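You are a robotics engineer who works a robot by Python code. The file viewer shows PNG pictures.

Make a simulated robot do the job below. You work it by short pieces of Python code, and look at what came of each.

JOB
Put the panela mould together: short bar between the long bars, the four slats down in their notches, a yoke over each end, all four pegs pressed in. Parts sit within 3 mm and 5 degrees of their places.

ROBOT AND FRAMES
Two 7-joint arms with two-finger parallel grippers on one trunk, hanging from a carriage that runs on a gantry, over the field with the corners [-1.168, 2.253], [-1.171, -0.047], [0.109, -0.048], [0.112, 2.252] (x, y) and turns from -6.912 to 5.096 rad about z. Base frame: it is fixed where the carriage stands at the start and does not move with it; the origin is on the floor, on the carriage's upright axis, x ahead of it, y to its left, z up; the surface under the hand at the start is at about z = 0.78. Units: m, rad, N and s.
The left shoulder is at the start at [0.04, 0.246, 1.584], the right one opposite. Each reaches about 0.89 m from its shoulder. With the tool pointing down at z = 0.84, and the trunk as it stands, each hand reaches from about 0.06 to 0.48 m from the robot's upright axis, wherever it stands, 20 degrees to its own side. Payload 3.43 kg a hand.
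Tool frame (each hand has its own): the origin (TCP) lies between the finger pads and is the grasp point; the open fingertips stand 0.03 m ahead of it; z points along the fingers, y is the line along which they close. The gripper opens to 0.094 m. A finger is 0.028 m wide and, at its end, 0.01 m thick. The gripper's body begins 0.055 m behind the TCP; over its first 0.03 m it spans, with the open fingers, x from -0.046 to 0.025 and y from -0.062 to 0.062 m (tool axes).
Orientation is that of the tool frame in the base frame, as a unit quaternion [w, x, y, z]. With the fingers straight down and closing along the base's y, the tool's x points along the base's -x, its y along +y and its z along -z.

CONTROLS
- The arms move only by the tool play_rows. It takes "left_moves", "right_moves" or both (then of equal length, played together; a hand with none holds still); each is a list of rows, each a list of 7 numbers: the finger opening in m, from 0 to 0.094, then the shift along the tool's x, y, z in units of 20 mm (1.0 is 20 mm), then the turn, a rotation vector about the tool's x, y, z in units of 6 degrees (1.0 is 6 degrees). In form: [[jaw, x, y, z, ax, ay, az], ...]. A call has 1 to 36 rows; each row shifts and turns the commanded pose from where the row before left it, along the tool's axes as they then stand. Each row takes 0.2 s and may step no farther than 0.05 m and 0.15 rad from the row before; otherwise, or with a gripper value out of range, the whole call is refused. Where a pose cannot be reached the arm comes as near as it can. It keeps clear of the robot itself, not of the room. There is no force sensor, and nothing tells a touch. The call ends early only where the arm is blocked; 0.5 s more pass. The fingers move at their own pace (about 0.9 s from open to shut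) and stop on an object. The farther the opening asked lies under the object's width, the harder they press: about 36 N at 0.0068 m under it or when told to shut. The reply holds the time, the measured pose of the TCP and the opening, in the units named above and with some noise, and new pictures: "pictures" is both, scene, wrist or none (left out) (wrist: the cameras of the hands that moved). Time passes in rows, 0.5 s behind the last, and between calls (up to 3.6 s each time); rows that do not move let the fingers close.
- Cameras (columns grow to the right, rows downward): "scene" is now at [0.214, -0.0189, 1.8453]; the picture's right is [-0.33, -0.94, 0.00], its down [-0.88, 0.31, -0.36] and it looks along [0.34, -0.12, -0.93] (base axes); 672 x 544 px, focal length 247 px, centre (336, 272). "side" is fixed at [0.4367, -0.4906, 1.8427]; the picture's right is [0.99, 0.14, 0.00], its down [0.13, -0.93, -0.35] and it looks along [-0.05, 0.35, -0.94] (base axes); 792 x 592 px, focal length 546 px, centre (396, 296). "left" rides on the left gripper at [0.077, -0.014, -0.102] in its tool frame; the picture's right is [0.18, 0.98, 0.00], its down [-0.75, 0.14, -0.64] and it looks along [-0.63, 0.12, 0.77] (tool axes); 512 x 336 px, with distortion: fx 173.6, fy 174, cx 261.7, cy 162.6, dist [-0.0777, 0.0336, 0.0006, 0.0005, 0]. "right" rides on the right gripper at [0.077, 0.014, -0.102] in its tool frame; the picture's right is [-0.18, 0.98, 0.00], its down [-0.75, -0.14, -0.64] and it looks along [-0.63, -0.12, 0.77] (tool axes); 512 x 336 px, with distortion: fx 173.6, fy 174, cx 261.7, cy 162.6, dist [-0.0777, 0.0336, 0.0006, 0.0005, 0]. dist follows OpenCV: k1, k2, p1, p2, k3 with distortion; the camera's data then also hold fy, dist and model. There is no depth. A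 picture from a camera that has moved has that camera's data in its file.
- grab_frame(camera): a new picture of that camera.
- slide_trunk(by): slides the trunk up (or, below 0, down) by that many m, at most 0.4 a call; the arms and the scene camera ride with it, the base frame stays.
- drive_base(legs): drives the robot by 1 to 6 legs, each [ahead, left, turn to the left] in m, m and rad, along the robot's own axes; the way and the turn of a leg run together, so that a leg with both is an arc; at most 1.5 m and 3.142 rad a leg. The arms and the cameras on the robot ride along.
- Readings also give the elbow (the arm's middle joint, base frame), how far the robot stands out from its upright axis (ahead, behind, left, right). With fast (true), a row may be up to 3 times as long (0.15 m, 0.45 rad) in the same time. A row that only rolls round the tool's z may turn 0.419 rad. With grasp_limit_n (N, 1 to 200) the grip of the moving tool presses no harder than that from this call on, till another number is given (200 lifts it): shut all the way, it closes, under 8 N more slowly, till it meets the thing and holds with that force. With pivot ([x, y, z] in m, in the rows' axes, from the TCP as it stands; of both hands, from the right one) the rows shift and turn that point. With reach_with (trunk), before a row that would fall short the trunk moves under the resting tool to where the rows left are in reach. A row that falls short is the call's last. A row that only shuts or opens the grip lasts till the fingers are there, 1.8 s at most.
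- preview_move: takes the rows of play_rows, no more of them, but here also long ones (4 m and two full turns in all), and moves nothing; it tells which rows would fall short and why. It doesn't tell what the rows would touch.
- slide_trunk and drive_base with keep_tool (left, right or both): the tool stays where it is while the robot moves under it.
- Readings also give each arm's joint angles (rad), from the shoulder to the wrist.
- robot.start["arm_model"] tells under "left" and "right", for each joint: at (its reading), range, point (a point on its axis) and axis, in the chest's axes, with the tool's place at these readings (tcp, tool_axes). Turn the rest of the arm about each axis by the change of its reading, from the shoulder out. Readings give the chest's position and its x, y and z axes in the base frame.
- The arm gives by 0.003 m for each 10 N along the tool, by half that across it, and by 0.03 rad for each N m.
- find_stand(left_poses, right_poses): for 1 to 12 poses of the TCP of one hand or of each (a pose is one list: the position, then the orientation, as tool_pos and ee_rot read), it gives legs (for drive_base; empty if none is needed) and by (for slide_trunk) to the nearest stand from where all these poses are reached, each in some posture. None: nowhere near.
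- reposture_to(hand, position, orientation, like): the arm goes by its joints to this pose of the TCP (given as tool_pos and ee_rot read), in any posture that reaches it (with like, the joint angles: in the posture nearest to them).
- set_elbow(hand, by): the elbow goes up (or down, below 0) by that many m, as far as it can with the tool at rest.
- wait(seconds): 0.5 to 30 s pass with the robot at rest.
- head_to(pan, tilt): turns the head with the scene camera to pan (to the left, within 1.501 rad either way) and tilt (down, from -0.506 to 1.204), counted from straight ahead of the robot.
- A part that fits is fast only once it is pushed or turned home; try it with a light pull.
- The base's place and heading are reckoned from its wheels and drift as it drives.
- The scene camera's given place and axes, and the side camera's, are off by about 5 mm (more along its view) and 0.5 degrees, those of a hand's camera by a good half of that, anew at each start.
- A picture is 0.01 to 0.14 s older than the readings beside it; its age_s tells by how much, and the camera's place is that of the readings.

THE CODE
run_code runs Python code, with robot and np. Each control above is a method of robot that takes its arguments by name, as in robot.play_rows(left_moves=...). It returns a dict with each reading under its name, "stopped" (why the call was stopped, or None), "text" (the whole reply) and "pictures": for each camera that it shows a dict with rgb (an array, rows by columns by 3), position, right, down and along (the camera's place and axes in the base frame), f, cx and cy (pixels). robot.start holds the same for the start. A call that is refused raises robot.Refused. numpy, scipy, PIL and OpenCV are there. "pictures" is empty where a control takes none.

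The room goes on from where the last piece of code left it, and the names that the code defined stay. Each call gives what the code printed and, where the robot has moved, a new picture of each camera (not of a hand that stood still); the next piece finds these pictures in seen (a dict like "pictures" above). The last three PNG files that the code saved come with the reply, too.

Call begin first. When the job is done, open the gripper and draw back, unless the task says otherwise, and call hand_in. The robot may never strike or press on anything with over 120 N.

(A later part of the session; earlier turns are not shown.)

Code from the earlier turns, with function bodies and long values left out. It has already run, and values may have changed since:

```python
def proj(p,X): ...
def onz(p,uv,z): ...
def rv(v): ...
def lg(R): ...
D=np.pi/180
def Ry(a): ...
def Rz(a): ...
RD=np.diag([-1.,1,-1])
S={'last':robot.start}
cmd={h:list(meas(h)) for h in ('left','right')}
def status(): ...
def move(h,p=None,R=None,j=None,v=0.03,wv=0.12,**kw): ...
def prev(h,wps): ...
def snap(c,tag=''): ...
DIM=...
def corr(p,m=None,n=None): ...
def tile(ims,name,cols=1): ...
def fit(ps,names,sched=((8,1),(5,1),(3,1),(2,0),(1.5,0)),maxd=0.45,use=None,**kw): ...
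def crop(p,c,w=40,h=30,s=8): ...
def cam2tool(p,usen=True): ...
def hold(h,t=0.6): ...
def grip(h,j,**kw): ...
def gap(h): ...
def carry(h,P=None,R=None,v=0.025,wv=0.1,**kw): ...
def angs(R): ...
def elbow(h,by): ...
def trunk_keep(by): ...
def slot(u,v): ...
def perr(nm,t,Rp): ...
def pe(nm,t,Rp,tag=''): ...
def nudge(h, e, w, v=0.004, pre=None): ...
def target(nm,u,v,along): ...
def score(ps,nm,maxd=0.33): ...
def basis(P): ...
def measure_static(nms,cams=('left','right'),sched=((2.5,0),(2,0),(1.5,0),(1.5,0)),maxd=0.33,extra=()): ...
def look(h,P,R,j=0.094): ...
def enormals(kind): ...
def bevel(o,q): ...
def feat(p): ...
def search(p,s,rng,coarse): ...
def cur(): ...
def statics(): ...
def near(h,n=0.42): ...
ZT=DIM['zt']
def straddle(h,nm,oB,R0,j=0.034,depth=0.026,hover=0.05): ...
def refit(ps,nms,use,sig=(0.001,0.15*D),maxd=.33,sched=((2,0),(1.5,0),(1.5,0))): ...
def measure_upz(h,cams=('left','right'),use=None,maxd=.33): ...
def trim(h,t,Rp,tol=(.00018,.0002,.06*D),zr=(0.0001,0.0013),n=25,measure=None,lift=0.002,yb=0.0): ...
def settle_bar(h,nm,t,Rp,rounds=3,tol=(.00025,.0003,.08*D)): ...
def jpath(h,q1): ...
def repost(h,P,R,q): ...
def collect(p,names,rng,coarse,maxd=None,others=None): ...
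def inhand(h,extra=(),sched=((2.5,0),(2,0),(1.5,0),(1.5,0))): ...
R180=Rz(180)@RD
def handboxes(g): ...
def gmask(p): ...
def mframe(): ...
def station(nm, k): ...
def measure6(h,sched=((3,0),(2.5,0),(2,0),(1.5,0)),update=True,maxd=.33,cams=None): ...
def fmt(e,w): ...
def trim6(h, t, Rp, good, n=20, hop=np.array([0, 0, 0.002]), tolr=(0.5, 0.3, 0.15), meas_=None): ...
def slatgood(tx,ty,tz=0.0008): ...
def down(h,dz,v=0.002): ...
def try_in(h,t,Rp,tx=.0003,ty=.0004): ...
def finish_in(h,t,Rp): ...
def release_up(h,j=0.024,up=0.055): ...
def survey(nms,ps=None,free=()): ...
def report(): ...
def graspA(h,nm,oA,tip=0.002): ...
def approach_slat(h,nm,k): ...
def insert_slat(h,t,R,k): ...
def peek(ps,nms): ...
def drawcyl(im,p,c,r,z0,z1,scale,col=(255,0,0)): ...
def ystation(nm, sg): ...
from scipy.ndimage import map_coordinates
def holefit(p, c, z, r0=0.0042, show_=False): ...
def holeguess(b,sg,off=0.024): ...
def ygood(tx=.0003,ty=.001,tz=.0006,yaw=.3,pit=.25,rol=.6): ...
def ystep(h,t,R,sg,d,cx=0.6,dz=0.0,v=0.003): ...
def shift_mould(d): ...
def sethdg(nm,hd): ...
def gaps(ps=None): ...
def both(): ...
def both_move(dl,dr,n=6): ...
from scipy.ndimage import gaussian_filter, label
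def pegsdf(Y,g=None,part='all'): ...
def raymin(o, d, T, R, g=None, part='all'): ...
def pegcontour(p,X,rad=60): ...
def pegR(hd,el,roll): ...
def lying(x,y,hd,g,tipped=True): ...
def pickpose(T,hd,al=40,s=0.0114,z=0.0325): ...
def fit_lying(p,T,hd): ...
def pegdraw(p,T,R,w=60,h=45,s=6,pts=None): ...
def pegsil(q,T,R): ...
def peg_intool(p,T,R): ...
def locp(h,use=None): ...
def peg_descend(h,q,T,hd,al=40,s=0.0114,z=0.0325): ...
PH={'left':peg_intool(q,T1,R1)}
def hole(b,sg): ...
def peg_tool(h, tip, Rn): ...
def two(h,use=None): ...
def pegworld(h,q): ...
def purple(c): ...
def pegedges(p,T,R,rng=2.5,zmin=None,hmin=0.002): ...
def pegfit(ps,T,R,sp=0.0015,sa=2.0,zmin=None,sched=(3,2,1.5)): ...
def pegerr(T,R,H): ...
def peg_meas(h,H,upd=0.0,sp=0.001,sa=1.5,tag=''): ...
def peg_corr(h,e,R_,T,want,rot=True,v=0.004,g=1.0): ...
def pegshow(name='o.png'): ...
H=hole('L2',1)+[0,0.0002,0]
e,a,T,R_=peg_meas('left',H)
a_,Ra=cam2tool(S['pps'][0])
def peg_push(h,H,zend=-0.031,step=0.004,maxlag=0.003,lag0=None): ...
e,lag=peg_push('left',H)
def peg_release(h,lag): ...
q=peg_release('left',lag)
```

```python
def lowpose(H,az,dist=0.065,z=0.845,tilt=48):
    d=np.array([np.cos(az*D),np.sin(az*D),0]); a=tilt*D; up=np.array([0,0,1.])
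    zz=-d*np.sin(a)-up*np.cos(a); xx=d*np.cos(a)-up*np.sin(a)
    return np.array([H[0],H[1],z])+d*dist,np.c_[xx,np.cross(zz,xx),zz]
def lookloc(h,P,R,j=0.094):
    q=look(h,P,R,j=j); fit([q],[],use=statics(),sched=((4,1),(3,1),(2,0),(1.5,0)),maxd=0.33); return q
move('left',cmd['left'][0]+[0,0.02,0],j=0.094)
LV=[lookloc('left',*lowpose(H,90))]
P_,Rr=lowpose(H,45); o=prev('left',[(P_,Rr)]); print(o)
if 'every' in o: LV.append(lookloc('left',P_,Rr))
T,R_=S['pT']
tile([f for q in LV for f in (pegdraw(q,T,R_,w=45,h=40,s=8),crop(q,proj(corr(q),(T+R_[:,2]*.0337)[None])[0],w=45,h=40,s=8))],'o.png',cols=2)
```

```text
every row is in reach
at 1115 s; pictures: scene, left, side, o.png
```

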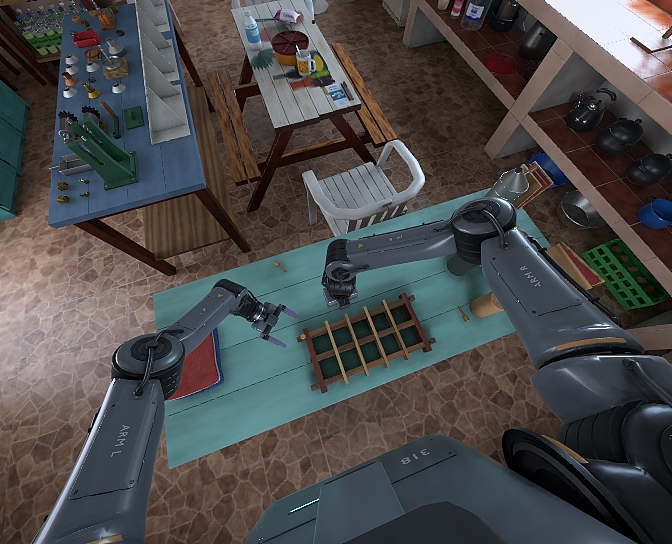

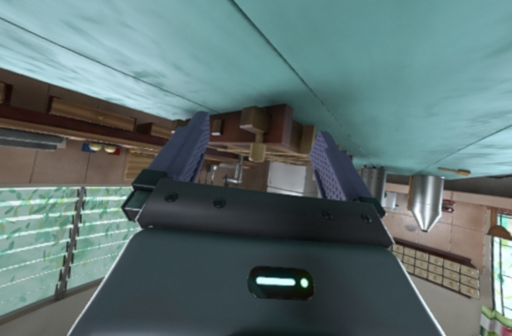

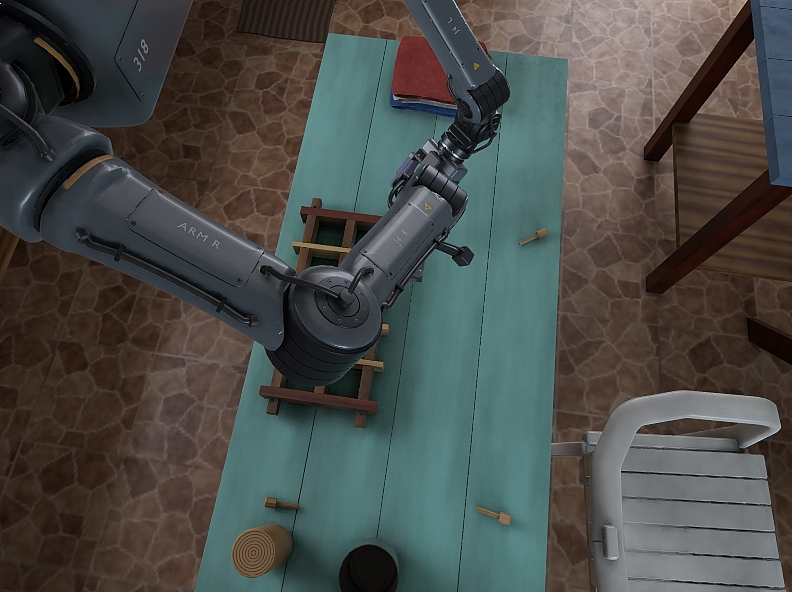

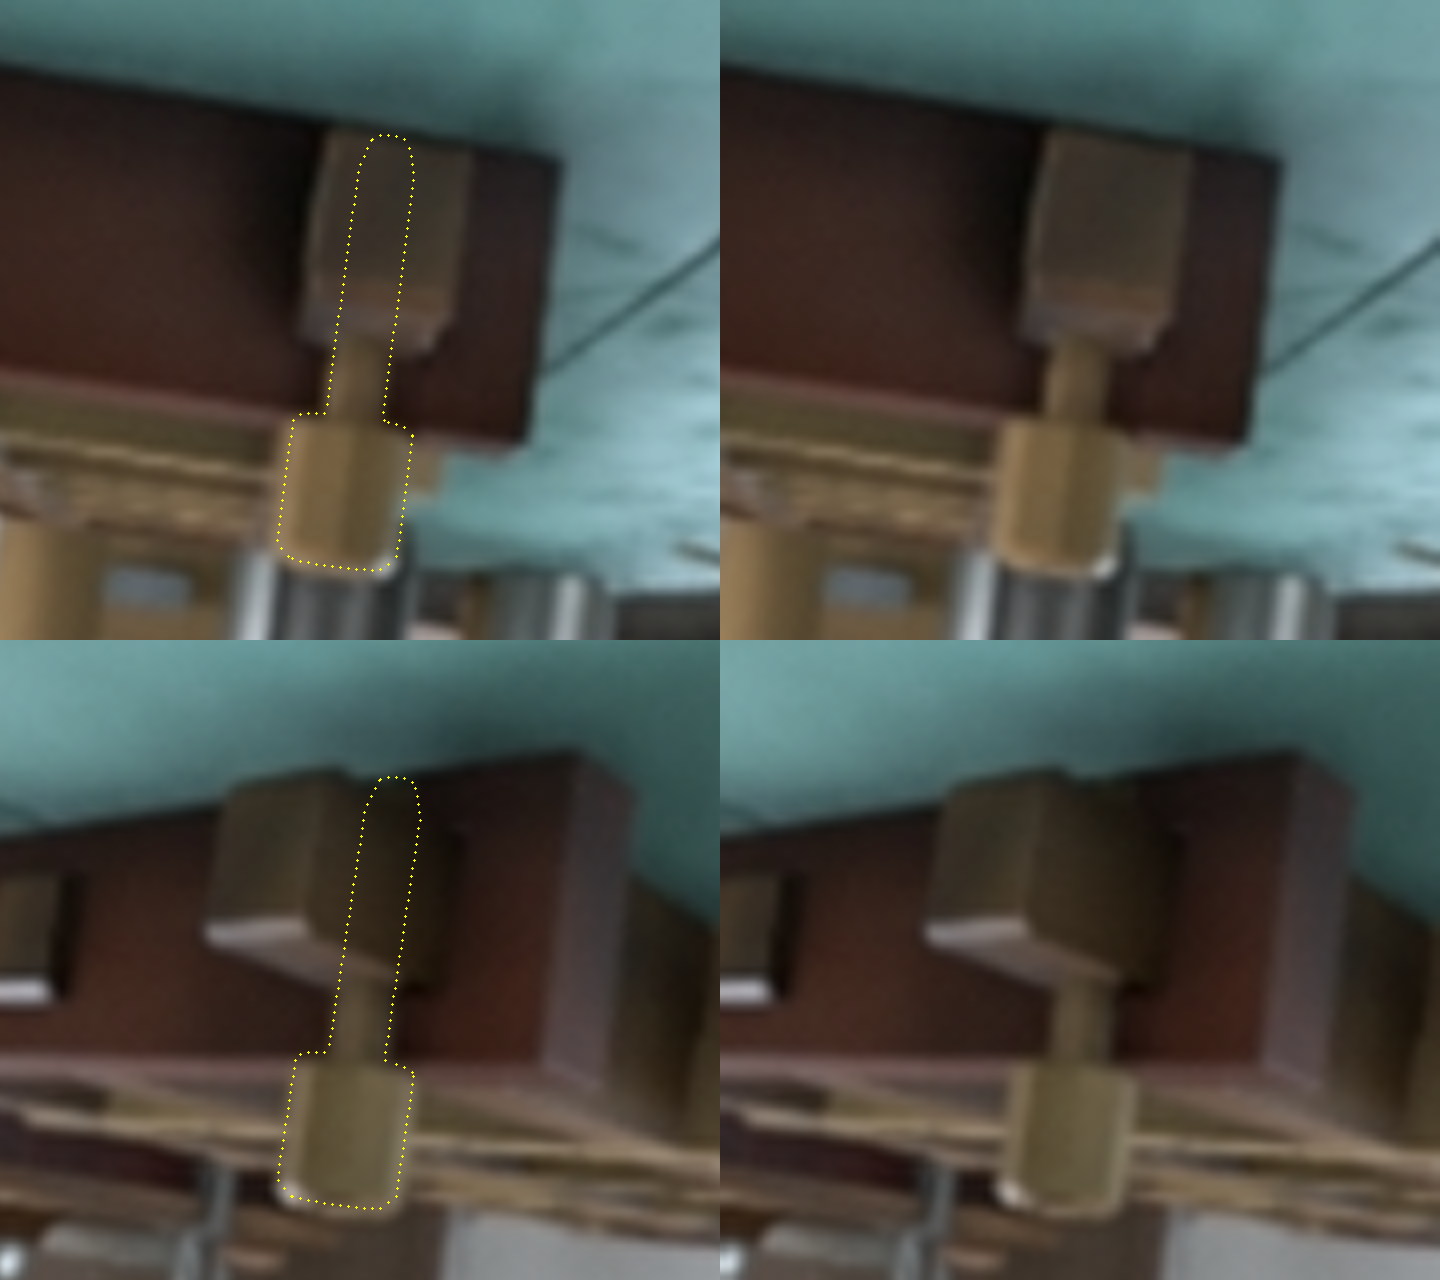

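```python
def headgap(q,H,verbose=True):
    # heights of the head's lower rim and top above the yoke's top, from brightness profiles along the peg's near side
    c=corr(q); o=np.array(c['position']); d=(o-H)*[1,1,0]; d/=np.linalg.norm(d); s=np.cross(d,[0,0,1.]); im=q['rgb'].astype(float); zt=ZT+DIM['yH']
    zs=np.arange(-0.005,0.030,0.0002); out=[]
    for lat in (-0.006,-0.005,0.005,0.006):
        X=np.array([H[0],H[1],zt])+d*np.sqrt(0.0085**2-lat**2)+s*lat+zs[:,None]*[0,0,1.]; uv=proj(c,X)
        g=map_coordinates(im[...,1],[uv[:,1],uv[:,0]],order=1); dg=gaussian_filter(np.gradient(g),2); k=(zs<0.008)
        j=np.argmax(dg*k); w=np.clip(dg[max(j-6,0):j+7]-.5*dg[j],0,None); out.append((w*zs[max(j-6,0):j+7]).sum()/w.sum())
    if verbose: print('head rim above yoke top, mm',np.round(np.array(out)*1e3,1))
    return np.median(out)
for q in LV: headgap(q,H)
def press_ready(h,H,R0,ztop=0.8475):
    move(h,cmd[h][0]*[1,1,0]+[0,0,0.92]); move(h,[H[0],H[1],ztop+0.03+0.025],R0,j=0.0); hold(h,.4)
    for dz,v in ((0.008,0.008),(0.002,0.003)):
        q=locp(h); a,Ra=cam2tool(q); move(h,cmd[h][0]+[H[0],H[1],ztop+0.03+dz]-a,rv(lg(R0@Ra.T))@cmd[h][1],v=v); hold(h,.4)
    q=locp(h); a,Ra=cam2tool(q); print('above head',np.round((a-[H[0],H[1],ztop+0.03])*1e3,1),'gap',gap(h)); return q,a-cmd[h][0]
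move('right',[0.38,-0.14,0.92])
q,lag0=press_ready('left',H,Rz(-150)@RD)
move('right',[H[0]+0.03,H[1]-0.15,0.875],Ry(28)@R180); hold('right',.4)
ps=two('left'); T,R_=S['pT']; tile([pegdraw(q,T,R_) for q in ps],'o.png',cols=2)
```

```text
head rim above yoke top, mm [1.9 2.2 2.1 2. ]
head rim above yoke top, mm [2.4 2.3 1.9 1.7]
above head [ 0.6 -0.6  1.4] gap 0.0
at 1124 s; pictures: scene, right, left, side, o.png
```

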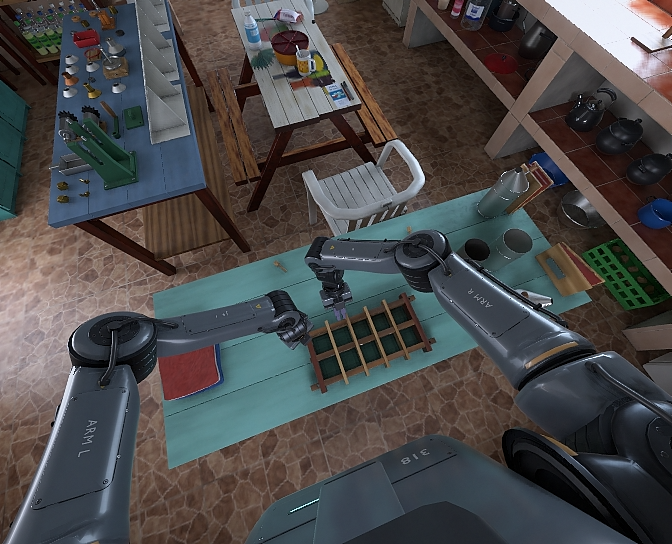

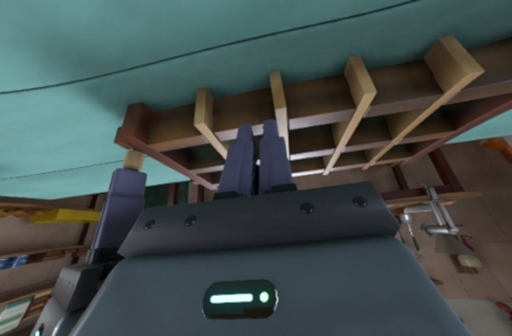

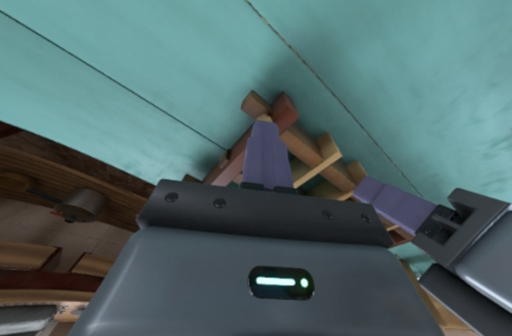

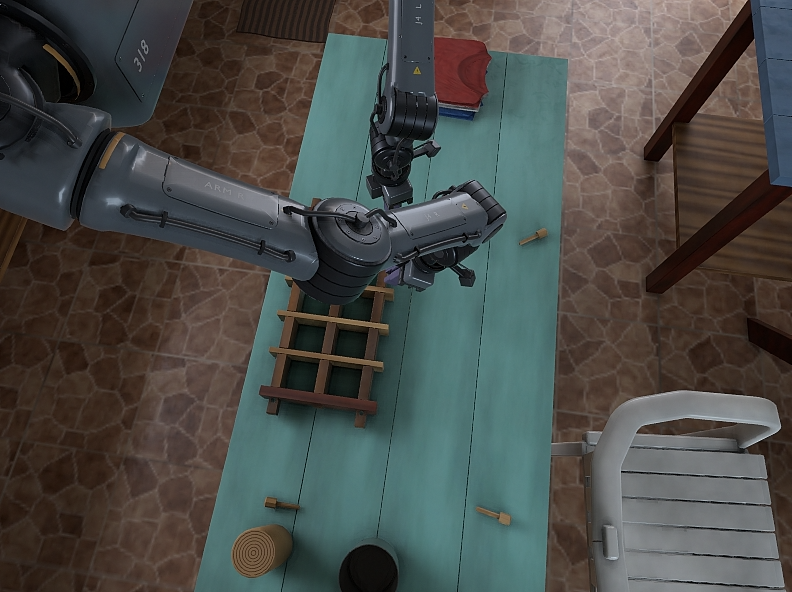

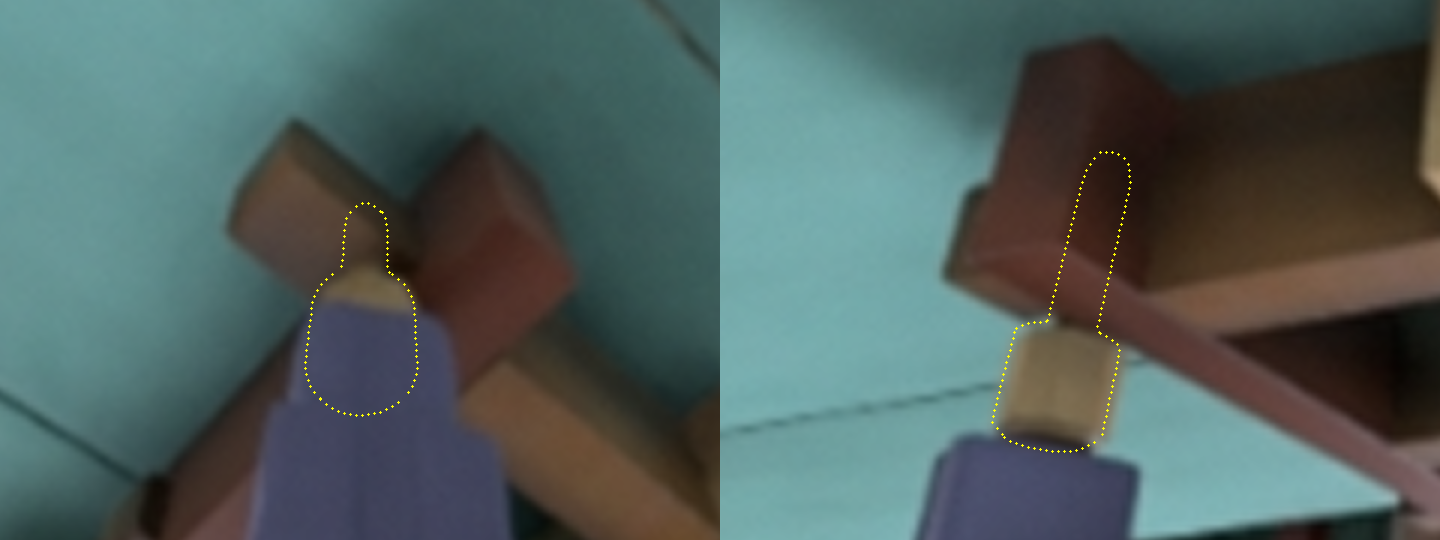

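```python
def press_steps(h,H,lag0,n,step=0.003,obs=True):
    ims=[]
    for i in range(n):
        r=move(h,cmd[h][0]-[0,0,step],v=0.002); hold(h,.4)
        ps=two(h) if obs else [locp(h)]; a,Ra=cam2tool(ps[0]); lag=a-cmd[h][0]-lag0
        print('tip over yoke %.1f'%((a[2]-0.03-ZT-DIM['yH'])*1e3),'xy',np.round((a-H)[:2]*1e3,1),'lag',np.round(lag*1e3,1),'~%.0f N'%(lag[2]/0.0003),'obs n',np.round(ps[-1]['n']*1e3,1),'gap %.1f'%(gap(h)*1e3),r.get('stopped') if isinstance(r,dict) else '')
        ims.append(crop(ps[-1],proj(corr(ps[-1]),np.array([[H[0],H[1],0.828]]))[0],w=35,h=35,s=6))
        if lag[2]>0.019: break
    tile(ims,'o.png',cols=3); return ps,lag
ps,lag=press_steps('left',H,lag0,5)
```

```text
tip over yoke 21.7 xy [ 0.7 -0.5] lag [0.1 0.1 0.6] ~2 N obs n [-1.2  2.2  0.4  0.   0.5  2.8] gap 0.0 None
tip over yoke 21.6 xy [ 0.7 -0.5] lag [0.1 0.1 3.5] ~12 N obs n [-1.3  2.2  0.5 -0.1  0.3  2.8] gap 0.0 None
tip over yoke 21.7 xy [ 0.8 -0.8] lag [ 0.2 -0.2  6.6] ~22 N obs n [-0.9  2.2  0.5  0.2  0.2  2.6] gap 0.0 None
tip over yoke 21.6 xy [ 0.9 -0.9] lag [ 0.3 -0.3  9.5] ~32 N obs n [-0.9  1.2  1.6 -1.8 -2.2  2.6] gap 0.0 None
tip over yoke 21.7 xy [ 1.3 -1.1] lag [ 0.7 -0.6 12.6] ~42 N obs n [-0.9  1.3  1.5 -1.5 -1.7  3.1] gap 0.0 None
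at 1130 s; pictures: scene, side, o.png
```

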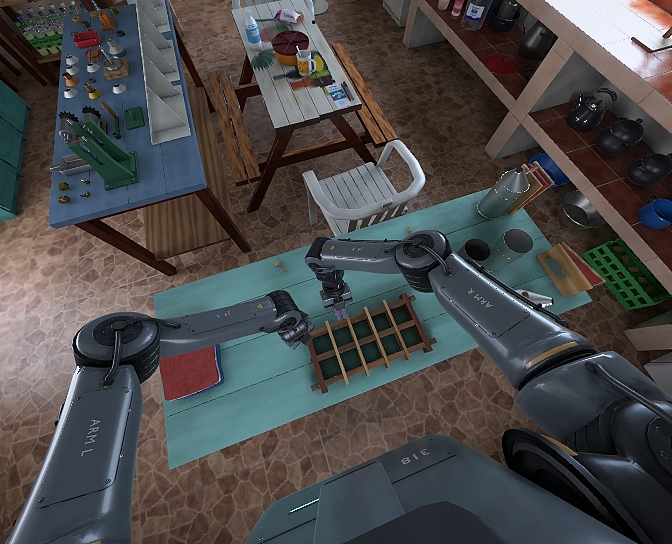

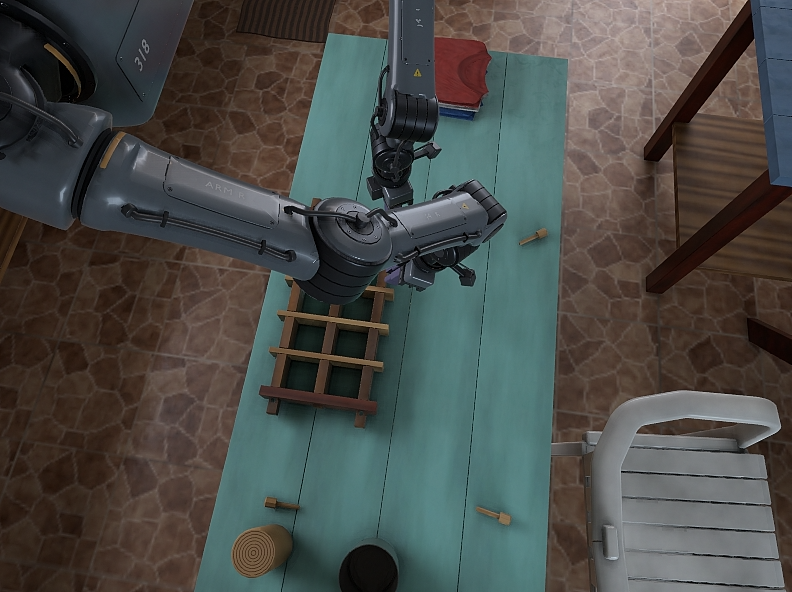

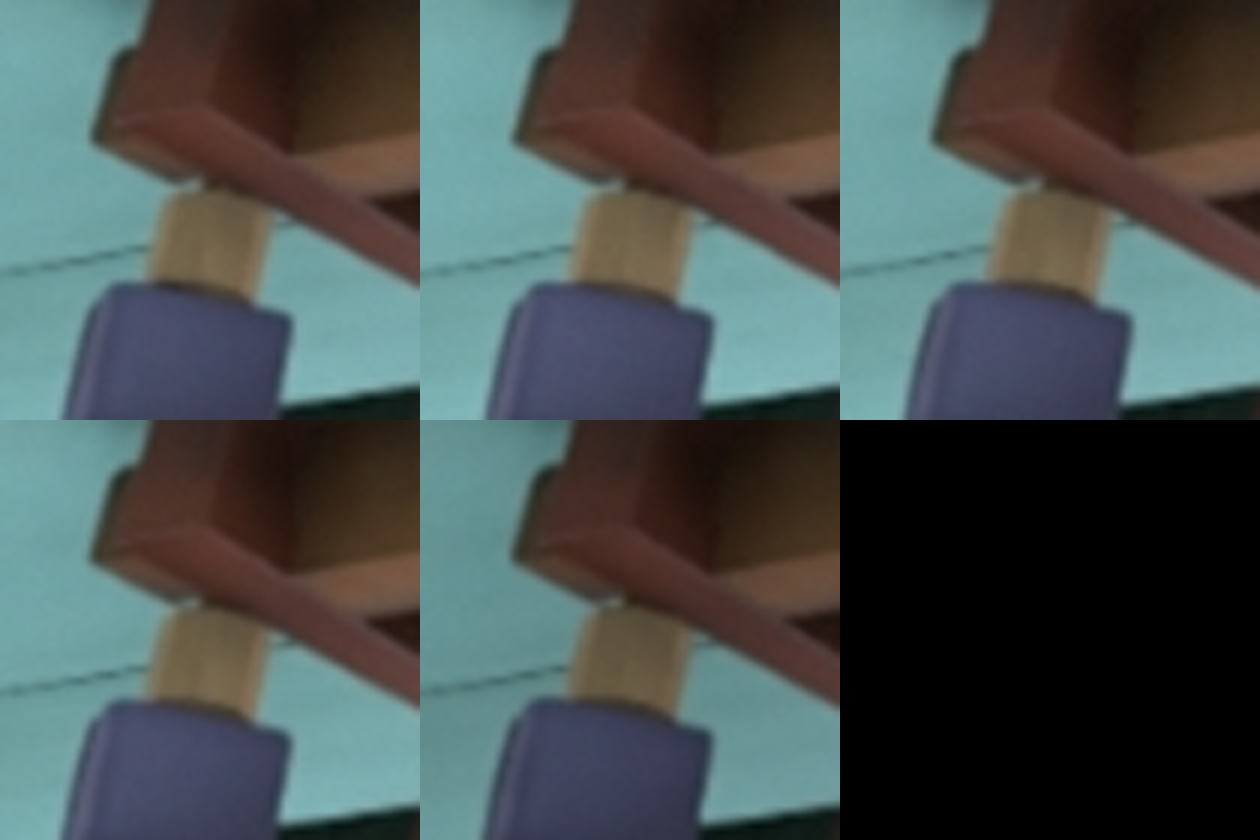

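```python
def press_off(h,lag):
    move(h,cmd[h][0]+[0,0,lag[2]+0.002],v=0.004); move(h,cmd[h][0]+[0,0,0.012],v=0.01); hold(h,.2)
def grab_head(h,H,R0,depth=0.012):
    zt=ZT+DIM['yH']+0.0217
    move(h,None,R0,j=0.034); hold(h,.4)
    for dz,v in ((0.003,0.008),(-depth,0.004)):
        q=locp(h); a,Ra=cam2tool(q); move(h,cmd[h][0]+[H[0],H[1],zt+0.03+dz]-a,rv(lg(R0@Ra.T))@cmd[h][1],v=v); hold(h,.4)
    q=locp(h); a,Ra=cam2tool(q); print('at head',np.round((a-[H[0],H[1],zt+0.03-depth])*1e3,1))
    grip(h,0.0); hold(h,.4); print('gap',gap(h))
press_off('left',lag)
grab_head('left',H,Rz(-150)@RD)
def pullview(ps): return crop(ps[1],proj(ps[1],np.array([[H[0],H[1],0.82]]))[0],w=40,h=40,s=6)
ps=two('left'); a0,_=cam2tool(ps[0]); l0=a0-cmd['left'][0]; ims=[pullview(ps)]; r0=np.array(ps[0]['position']); print('obs n',np.round(ps[1]['n']*1e3,1))
for i in range(2):
    move('left',cmd['left'][0]+[0,0,0.0015],v=0.002); hold('left',.4); ps=two('left'); a,_=cam2tool(ps[0]); ims.append(pullview(ps))
    print('rise vs mould',np.round((a-a0)*1e3,1),'by reading',np.round((np.array(ps[0]['position'])-r0)*1e3,1),'obs n',np.round(ps[1]['n']*1e3,1))
tile(ims,'o.png',cols=3)
```

```text
at head [1.5 0.4 0.1]
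gap 0.0159
obs n [-1.1  2.6  0.4 -1.1 -1.1  4.2]
rise vs mould [0.1 0.  0.2] by reading [-0.3  0.   0.4] obs n [-0.8  2.6 -0.  -1.7  0.7  3.6]
rise vs mould [ 0.2 -0.1  0.8] by reading [-1.4 -0.8  2.7] obs n [-0.3  2.7 -0.9 -3.9  3.3  2.7]
at 1139 s; pictures: scene, left, side, o.png
```

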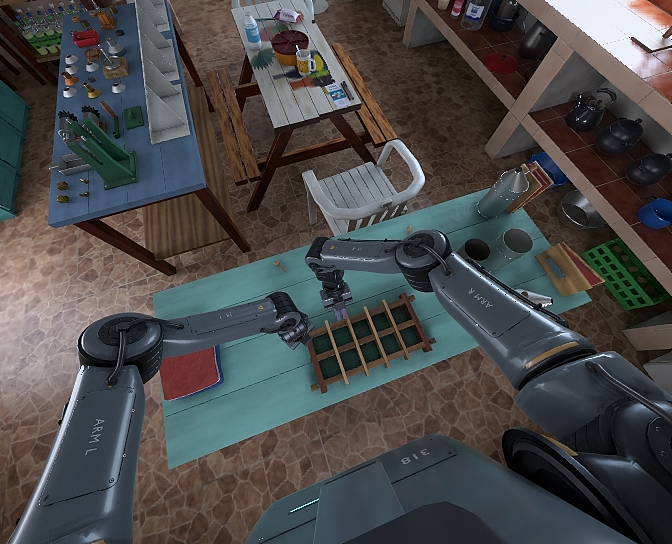

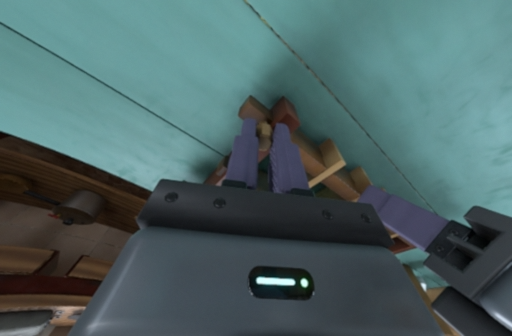

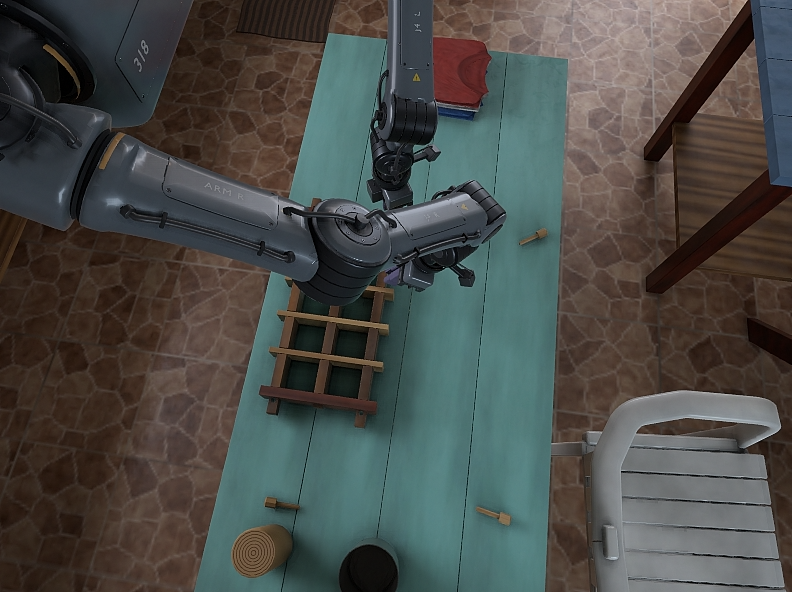

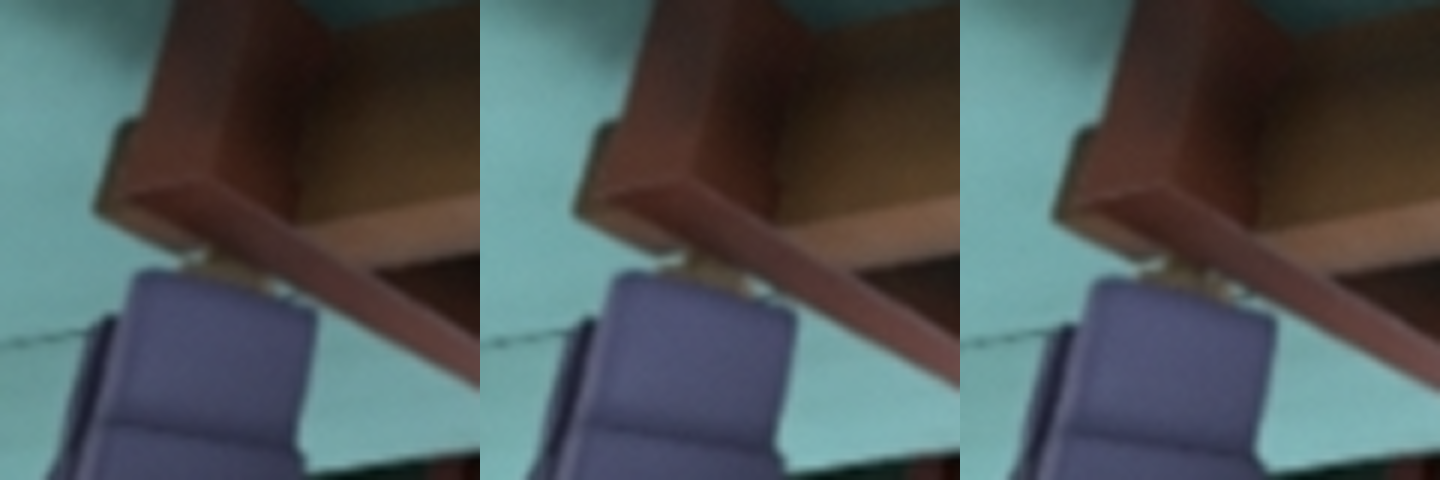

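```python
move('left',cmd['left'][0]-[0,0,0.0035],v=0.002); hold('left',.4); grip('left',0.034); hold('left',.4)
move('left',cmd['left'][0]+[0,0,0.04],v=0.012)
move('right',[0.38,-0.20,0.93],R180,j=0.094)
ALL=['L1','L2','S','s1','s2','s3','s4','y1','y2']
SV=[look('left',[0.33,0.03,0.91],Rz(-180)@RD),look('right',[0.33,-0.30,0.91],R180)]
SV+=[look('left',[0.26,0.01,0.91],Rz(-100)@RD),look('right',[0.26,-0.30,0.91],Rz(100)@RD)]
SV+=[look('left',[0.22,0.0,0.91],Rz(-25)@RD),look('right',[0.22,-0.29,0.91],Rz(25)@RD)]
fit(SV,[],use=statics(),sched=((3,1),(2,0)),maxd=0.33)
refit(SV,ALL,statics()); report(); print(gaps())
```

```text
mould [ 264.3 -147.2  802.5] 0.21 
  L1 (0.19 0.20 0.00|0.00 0.00 -0.02)
  L2 (-0.26 -0.18 0.00|0.00 0.00 0.02)
  S (0.07 -0.02 0.00|0.00 0.00 0.00)
  s1 (-0.11 -0.09 -0.06|0.00 0.00 -0.41)
  s2 (-0.07 -0.21 -0.06|0.00 0.00 -0.28)
  s3 (0.20 0.01 -0.06|0.00 0.00 -0.49)
  s4 (-0.24 0.14 -0.06|0.00 0.00 -0.37)
  y1 (0.22 0.68 -0.10|0.00 0.00 -0.26)
  y2 (-0.32 -0.62 -0.10|0.00 0.00 -0.36)
[[0.86, 0.7, 0.49], [0.29, 0.6, 0.96]]
at 1161 s; pictures: scene, right, left, side
```

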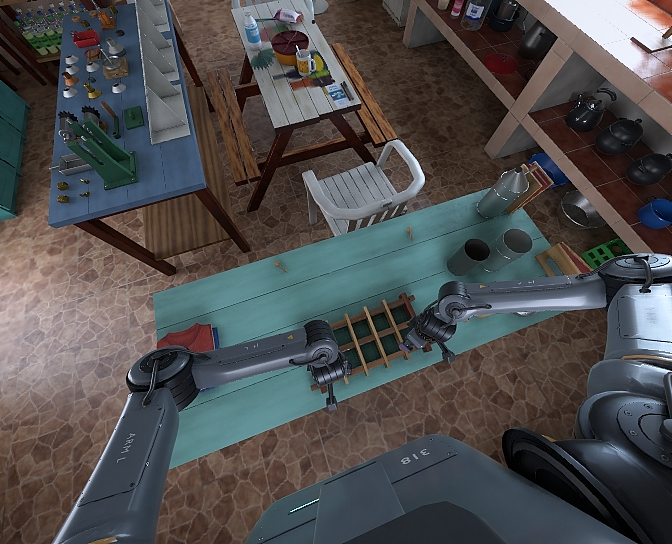

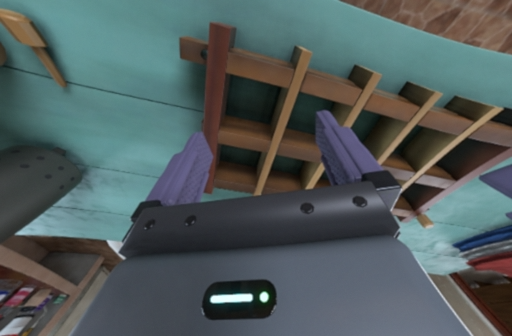

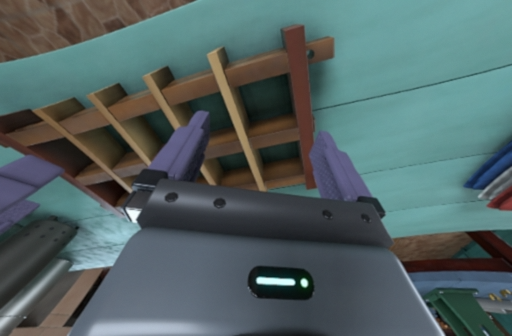

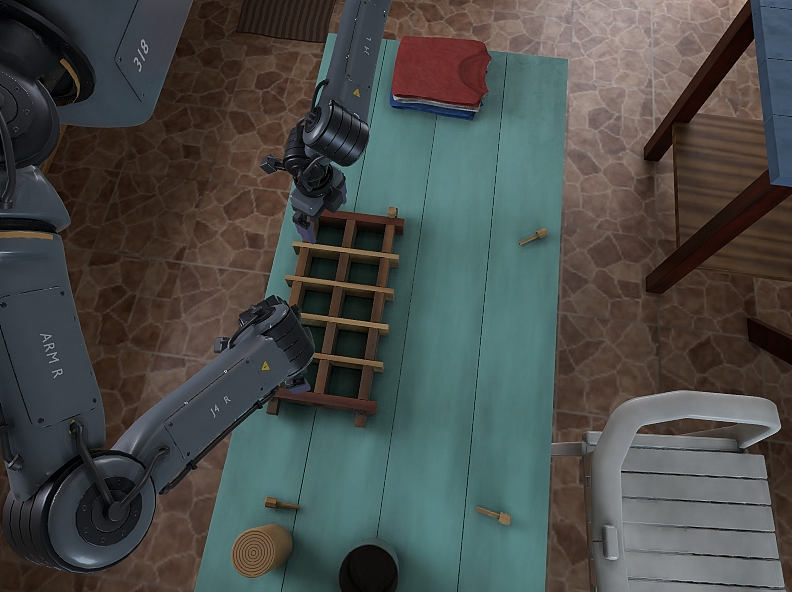

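```python
def pickpose(T,hd,al=40,s=0.0114,z=0.0325):
    d=np.array([np.cos(hd),np.sin(hd),0]); up=np.array([0,0,1.]); flip=al<0; a=(0 if flip else al)*D
    zz=d*np.sin(a)-up*np.cos(a); xx=d*np.cos(a)+up*np.sin(a)
    if flip: xx=-xx
    c=np.array([T[0],T[1],0])+d*0.0105
    return c-d*s+up*(ZT+z),np.c_[xx,np.cross(zz,xx),zz]
sd=snap('side'); c=corr(sd)
for nm,uv in (('P2',[[545,231],[520,243.5]]),('P3',[[510,520],[477,508]]),('P4',[[265,502],[299,507]])):
    a=onz(c,np.array(uv,float),0.788); print(nm,np.round(a,3).tolist(),np.arctan2(*(a[1]-a[0])[[1,0]])/D)
    S[nm]=(a[0],np.arctan2(*(a[1]-a[0])[[1,0]]))
move('right',[0.34,-0.30,0.97],Rz(100)@RD)
move('left',[0.30,0.05,0.95],Rz(-90)@RD); move('left',[0.45,0.10,0.95],Rz(-145)@RD,j=0.05)
trunk_keep(-0.13)
Pp,Rp_=pickpose(*S['P2'],al=-1,s=0,z=0.0318); print(Pp,prev('left',[(Pp+[0,0,0.05],Rp_),(Pp,Rp_)]))
```

```text
P2 [[0.674, 0.084, 0.788], [0.623, 0.047, 0.788]] -144.11595636148886
P3 [[0.639, -0.499, 0.788], [0.579, -0.487, 0.788]] 168.9981893017292
P4 [[0.201, -0.53, 0.788], [0.263, -0.53, 0.788]] 0.3030045480734834
trunk [-0.0006, -0.0002, 1.3234] None []
[0.6654 0.0778 0.8119] left hand would fall short: row 5, 6, 7 (row 5: joint 3 at its end (1 is at the shoulder); short by 0.028 m and 0.0 rad; the last pose is in reach with the trunk moved by -0.05 m; with reach_with the robot looks for a place from which the rows are in reach)
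at 1170 s; pictures: scene, right, left, side
```

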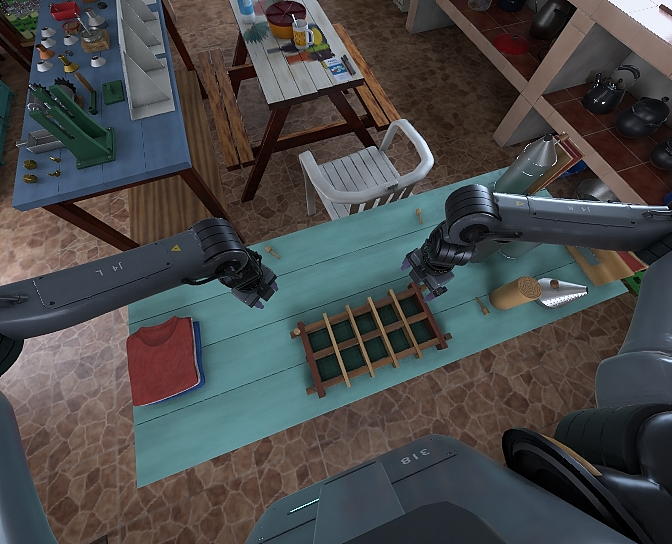

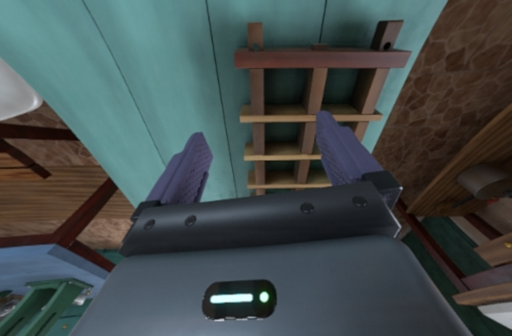

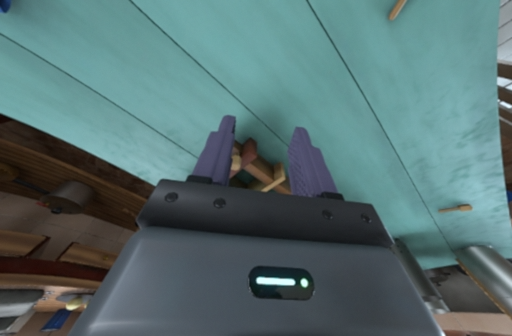

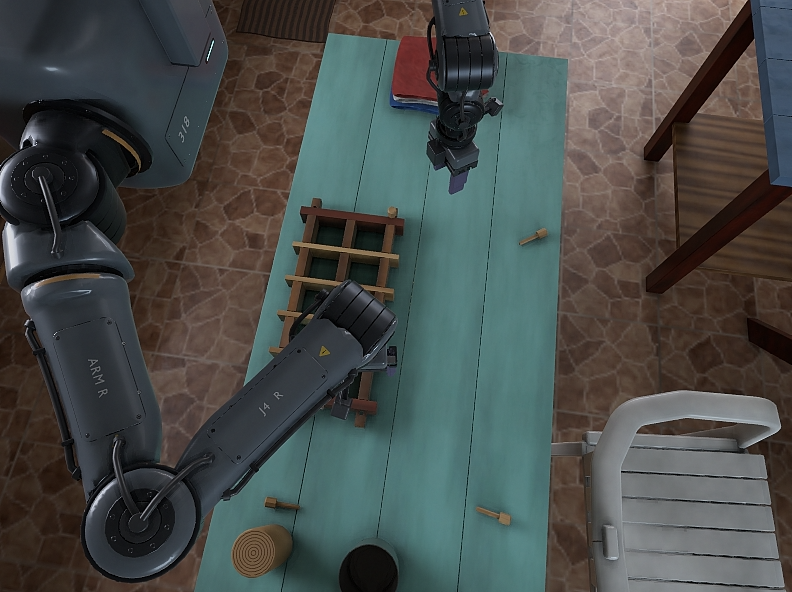

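```python
move('right',[0.42,-0.30,0.97],Rz(100)@RD)
trunk_keep(-0.06)
o=prev('left',[(Pp+[0,0,0.05],Rp_),(Pp,Rp_)]); print(o)
if 'every' in o:
    move('left',Pp+[0,0,0.06],Rp_,j=0.04); move('left',Pp+[0,0,0.03],Rp_); hold('left',.4); q=snap('left')
    T2,hd2,R2=fit_lying(q,*S['P2']); tile([pegdraw(q,T2,R2)],'o.png')
status()
```

```text
trunk [-0.0005, -0.0007, 1.2624] None []
left hand would fall short: row 5, 6, 7 (row 5: joint 3 at its end (1 is at the shoulder); short by 0.011 m and 0.0 rad; another posture of the arm reaches the last pose; with reach_with the robot looks for a place from which the rows are in reach)
left p [0.4515 0.1017 0.9504] dp mm [1.5 1.7 0.4] dR deg [-0.22 -0.07  0.17] gap 0.05 q [ 1.763  0.415 -1.969  1.827 -1.215  0.091  0.438]
right p [ 0.4235 -0.2963  0.9665] dp mm [ 3.5  3.7 -3.5] dR deg [ 0.13  0.34 -0.67] gap 0.0938 q [ 1.721  0.998 -1.857  2.012 -1.393  0.01   0.836]
chest [-0.0005, -0.0007, 1.2624] base [-0.0006, 0.0014, -0.002] t 1172.8 stopped None
at 1173 s; pictures: scene, right, side
```

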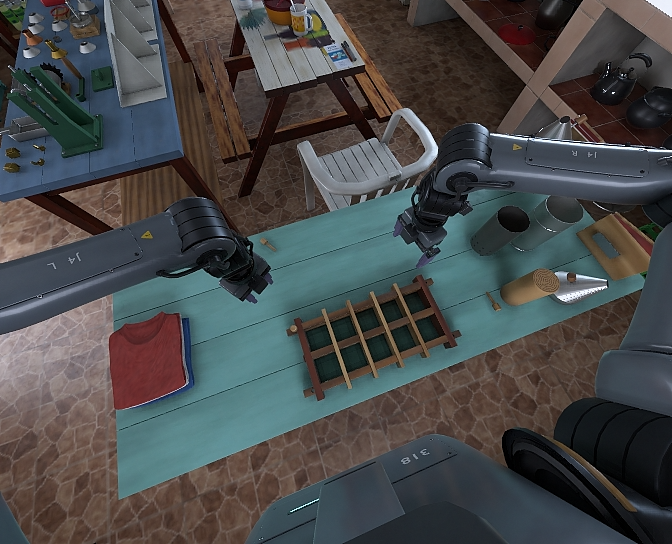

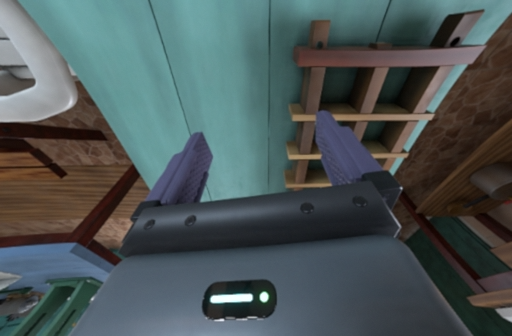

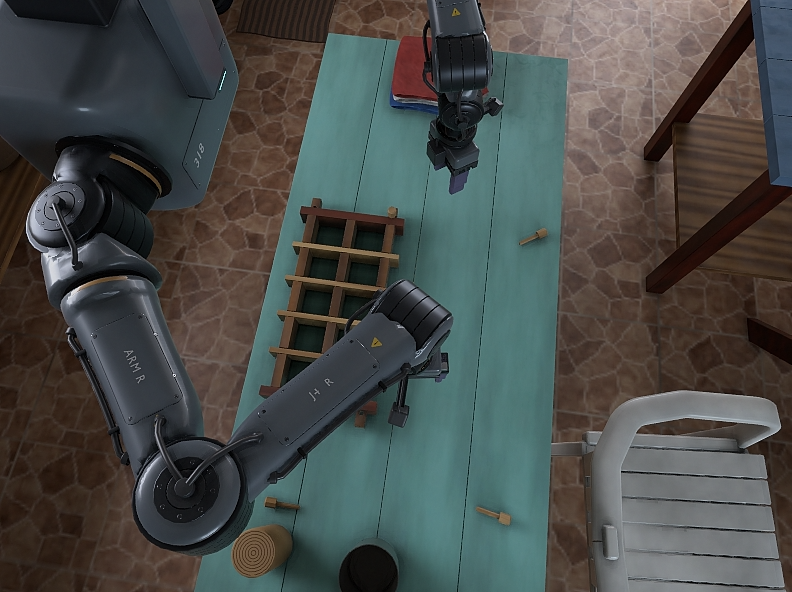

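```python
def pickpose(T,hd,al=40,s=0.0114,z=0.0325):
    d=np.array([np.cos(hd),np.sin(hd),0]); up=np.array([0,0,1.]); a=abs(al)*D; dd=d*np.sign(al)
    zz=dd*np.sin(a)-up*np.cos(a); xx=dd*np.cos(a)+up*np.sin(a)
    c=np.array([T[0],T[1],0])+d*0.0105
    return c-d*s+up*(ZT+z),np.c_[xx,np.cross(zz,xx),zz]
G2=dict(al=-15,s=-0.005,z=0.0336)
Pp,Rp_=pickpose(*S['P2'],**G2)
o=prev('left',[(Pp+[0,0,0.05],Rp_),(Pp+[0.005,0,0],Rp_)]); print(o)
if 'every' in o:
    move('left',Pp+[0,0,0.06],Rp_,j=0.04); move('left',Pp+[0,0,0.03],Rp_); hold('left',.4); q=snap('left')
    T2,hd2,R2=fit_lying(q,*S['P2']); tile([pegdraw(q,T2,R2)],'o.png')
status()
```

```text
every row is in reach
lying peg [675.7  83.1 790.3] hd -148.4 n 158 med res 0.27 mm
left p [0.6632 0.0771 0.8439] dp mm [1.8 2.3 0.2] dR deg [-0.42 -0.    0.25] gap 0.04 q [ 1.433 -0.195 -2.278  0.49  -1.056  0.25  -0.065]
right p [ 0.4237 -0.2966  0.9664] dp mm [ 3.7  3.4 -3.6] dR deg [ 0.13  0.34 -0.51] gap 0.0938 q [ 1.719  0.998 -1.857  2.012 -1.391  0.01   0.836]
chest [-0.0005, -0.0007, 1.2627] base [-0.0006, 0.0014, -0.002] t 1176.0 stopped None
at 1176 s; pictures: scene, left, side, o.png
```

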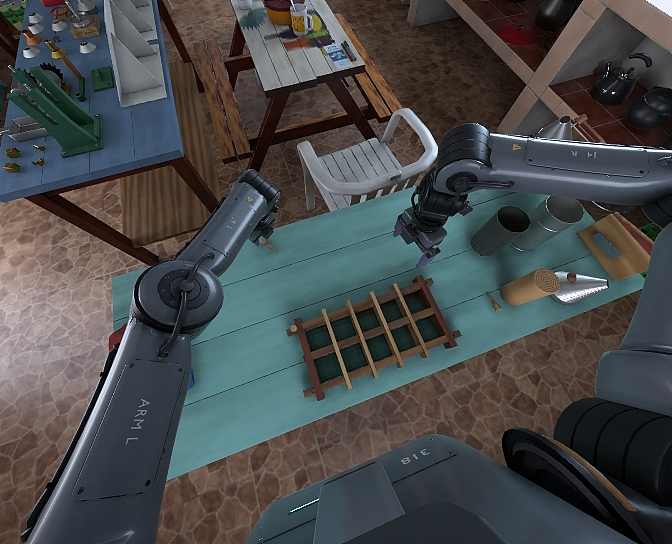

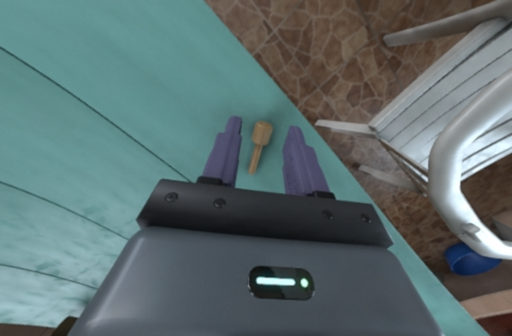

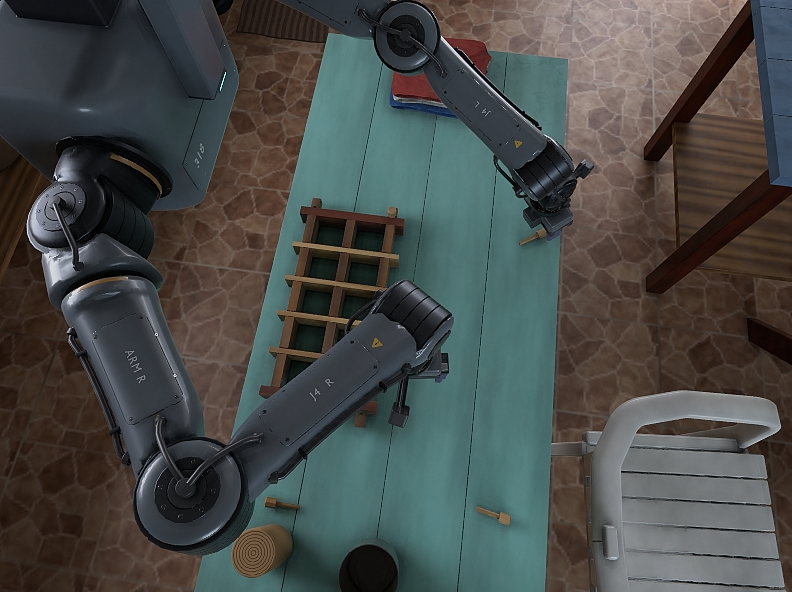

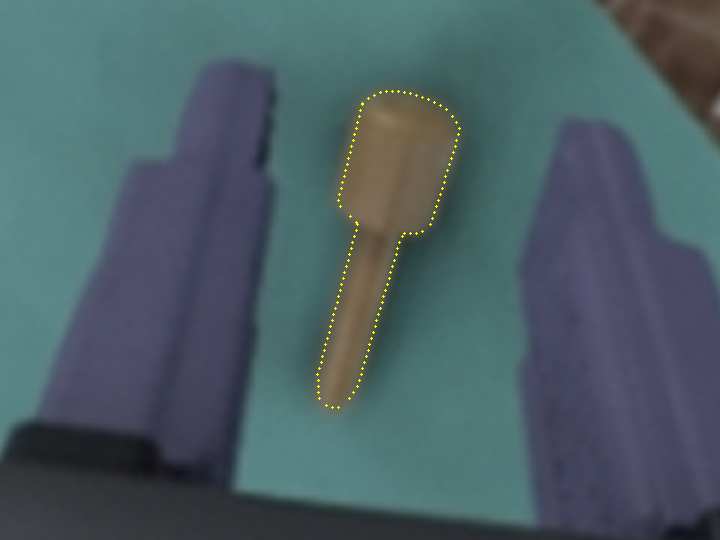

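```python
def peg_descend(h,q,T,hd,al=40,s=0.0114,z=0.0325,useloc=True):
    for dz,v in ((0.006,0.01),(0.0,0.003)):
        Pp,Rp_=pickpose(T,hd,al,s,z); a,Ra=cam2tool(q)
        move(h,cmd[h][0]+Pp+[0,0,dz]-a,rv(lg(Rp_@Ra.T))@cmd[h][1],v=v); hold(h,.4)
        q=locp(h) if useloc else snap(h); T,hd,R_=fit_lying(q,T,hd); Pp,Rp_=pickpose(T,hd,al,s,z); a,Ra=cam2tool(q)
        print('err',np.round((a-Pp)*1e3,1),np.round(lg(Ra@Rp_.T)/D,1))
    return q,T,hd,R_
def peg_grip(h,q,T,R_):
    PH[h]=peg_intool(q,T,R_); im0=pegdraw(q,T,R_)
    grip(h,0.0); hold(h,.4); g=gap(h); print('gap',g); assert 0.0145<g<0.0185
    carry(h,cmd[h][0]+[0,0,0.012],v=0.005); hold(h,.4); q=snap(h); tile([im0,pegdraw(q,*pegworld(h,q))],'o.png',cols=2)
q,T2,hd2,R2=peg_descend('left',q,T2,hd2,useloc=False,**G2)
peg_grip('left',q,T2,R2)
```

```text
lying peg [674.8  83.1 790.3] hd -147.3 n 174 med res 0.17 mm
err [-0.1  0.   6.9] [ 0.2 -0.2 -0.9]
lying peg [674.4  84.2 790.3] hd -147.6 n 180 med res 0.18 mm
err [-0.6 -1.3 -0.2] [-0.1 -0.1  0.2]
gap 0.0167
at 1182 s; pictures: scene, left, side, o.png
```

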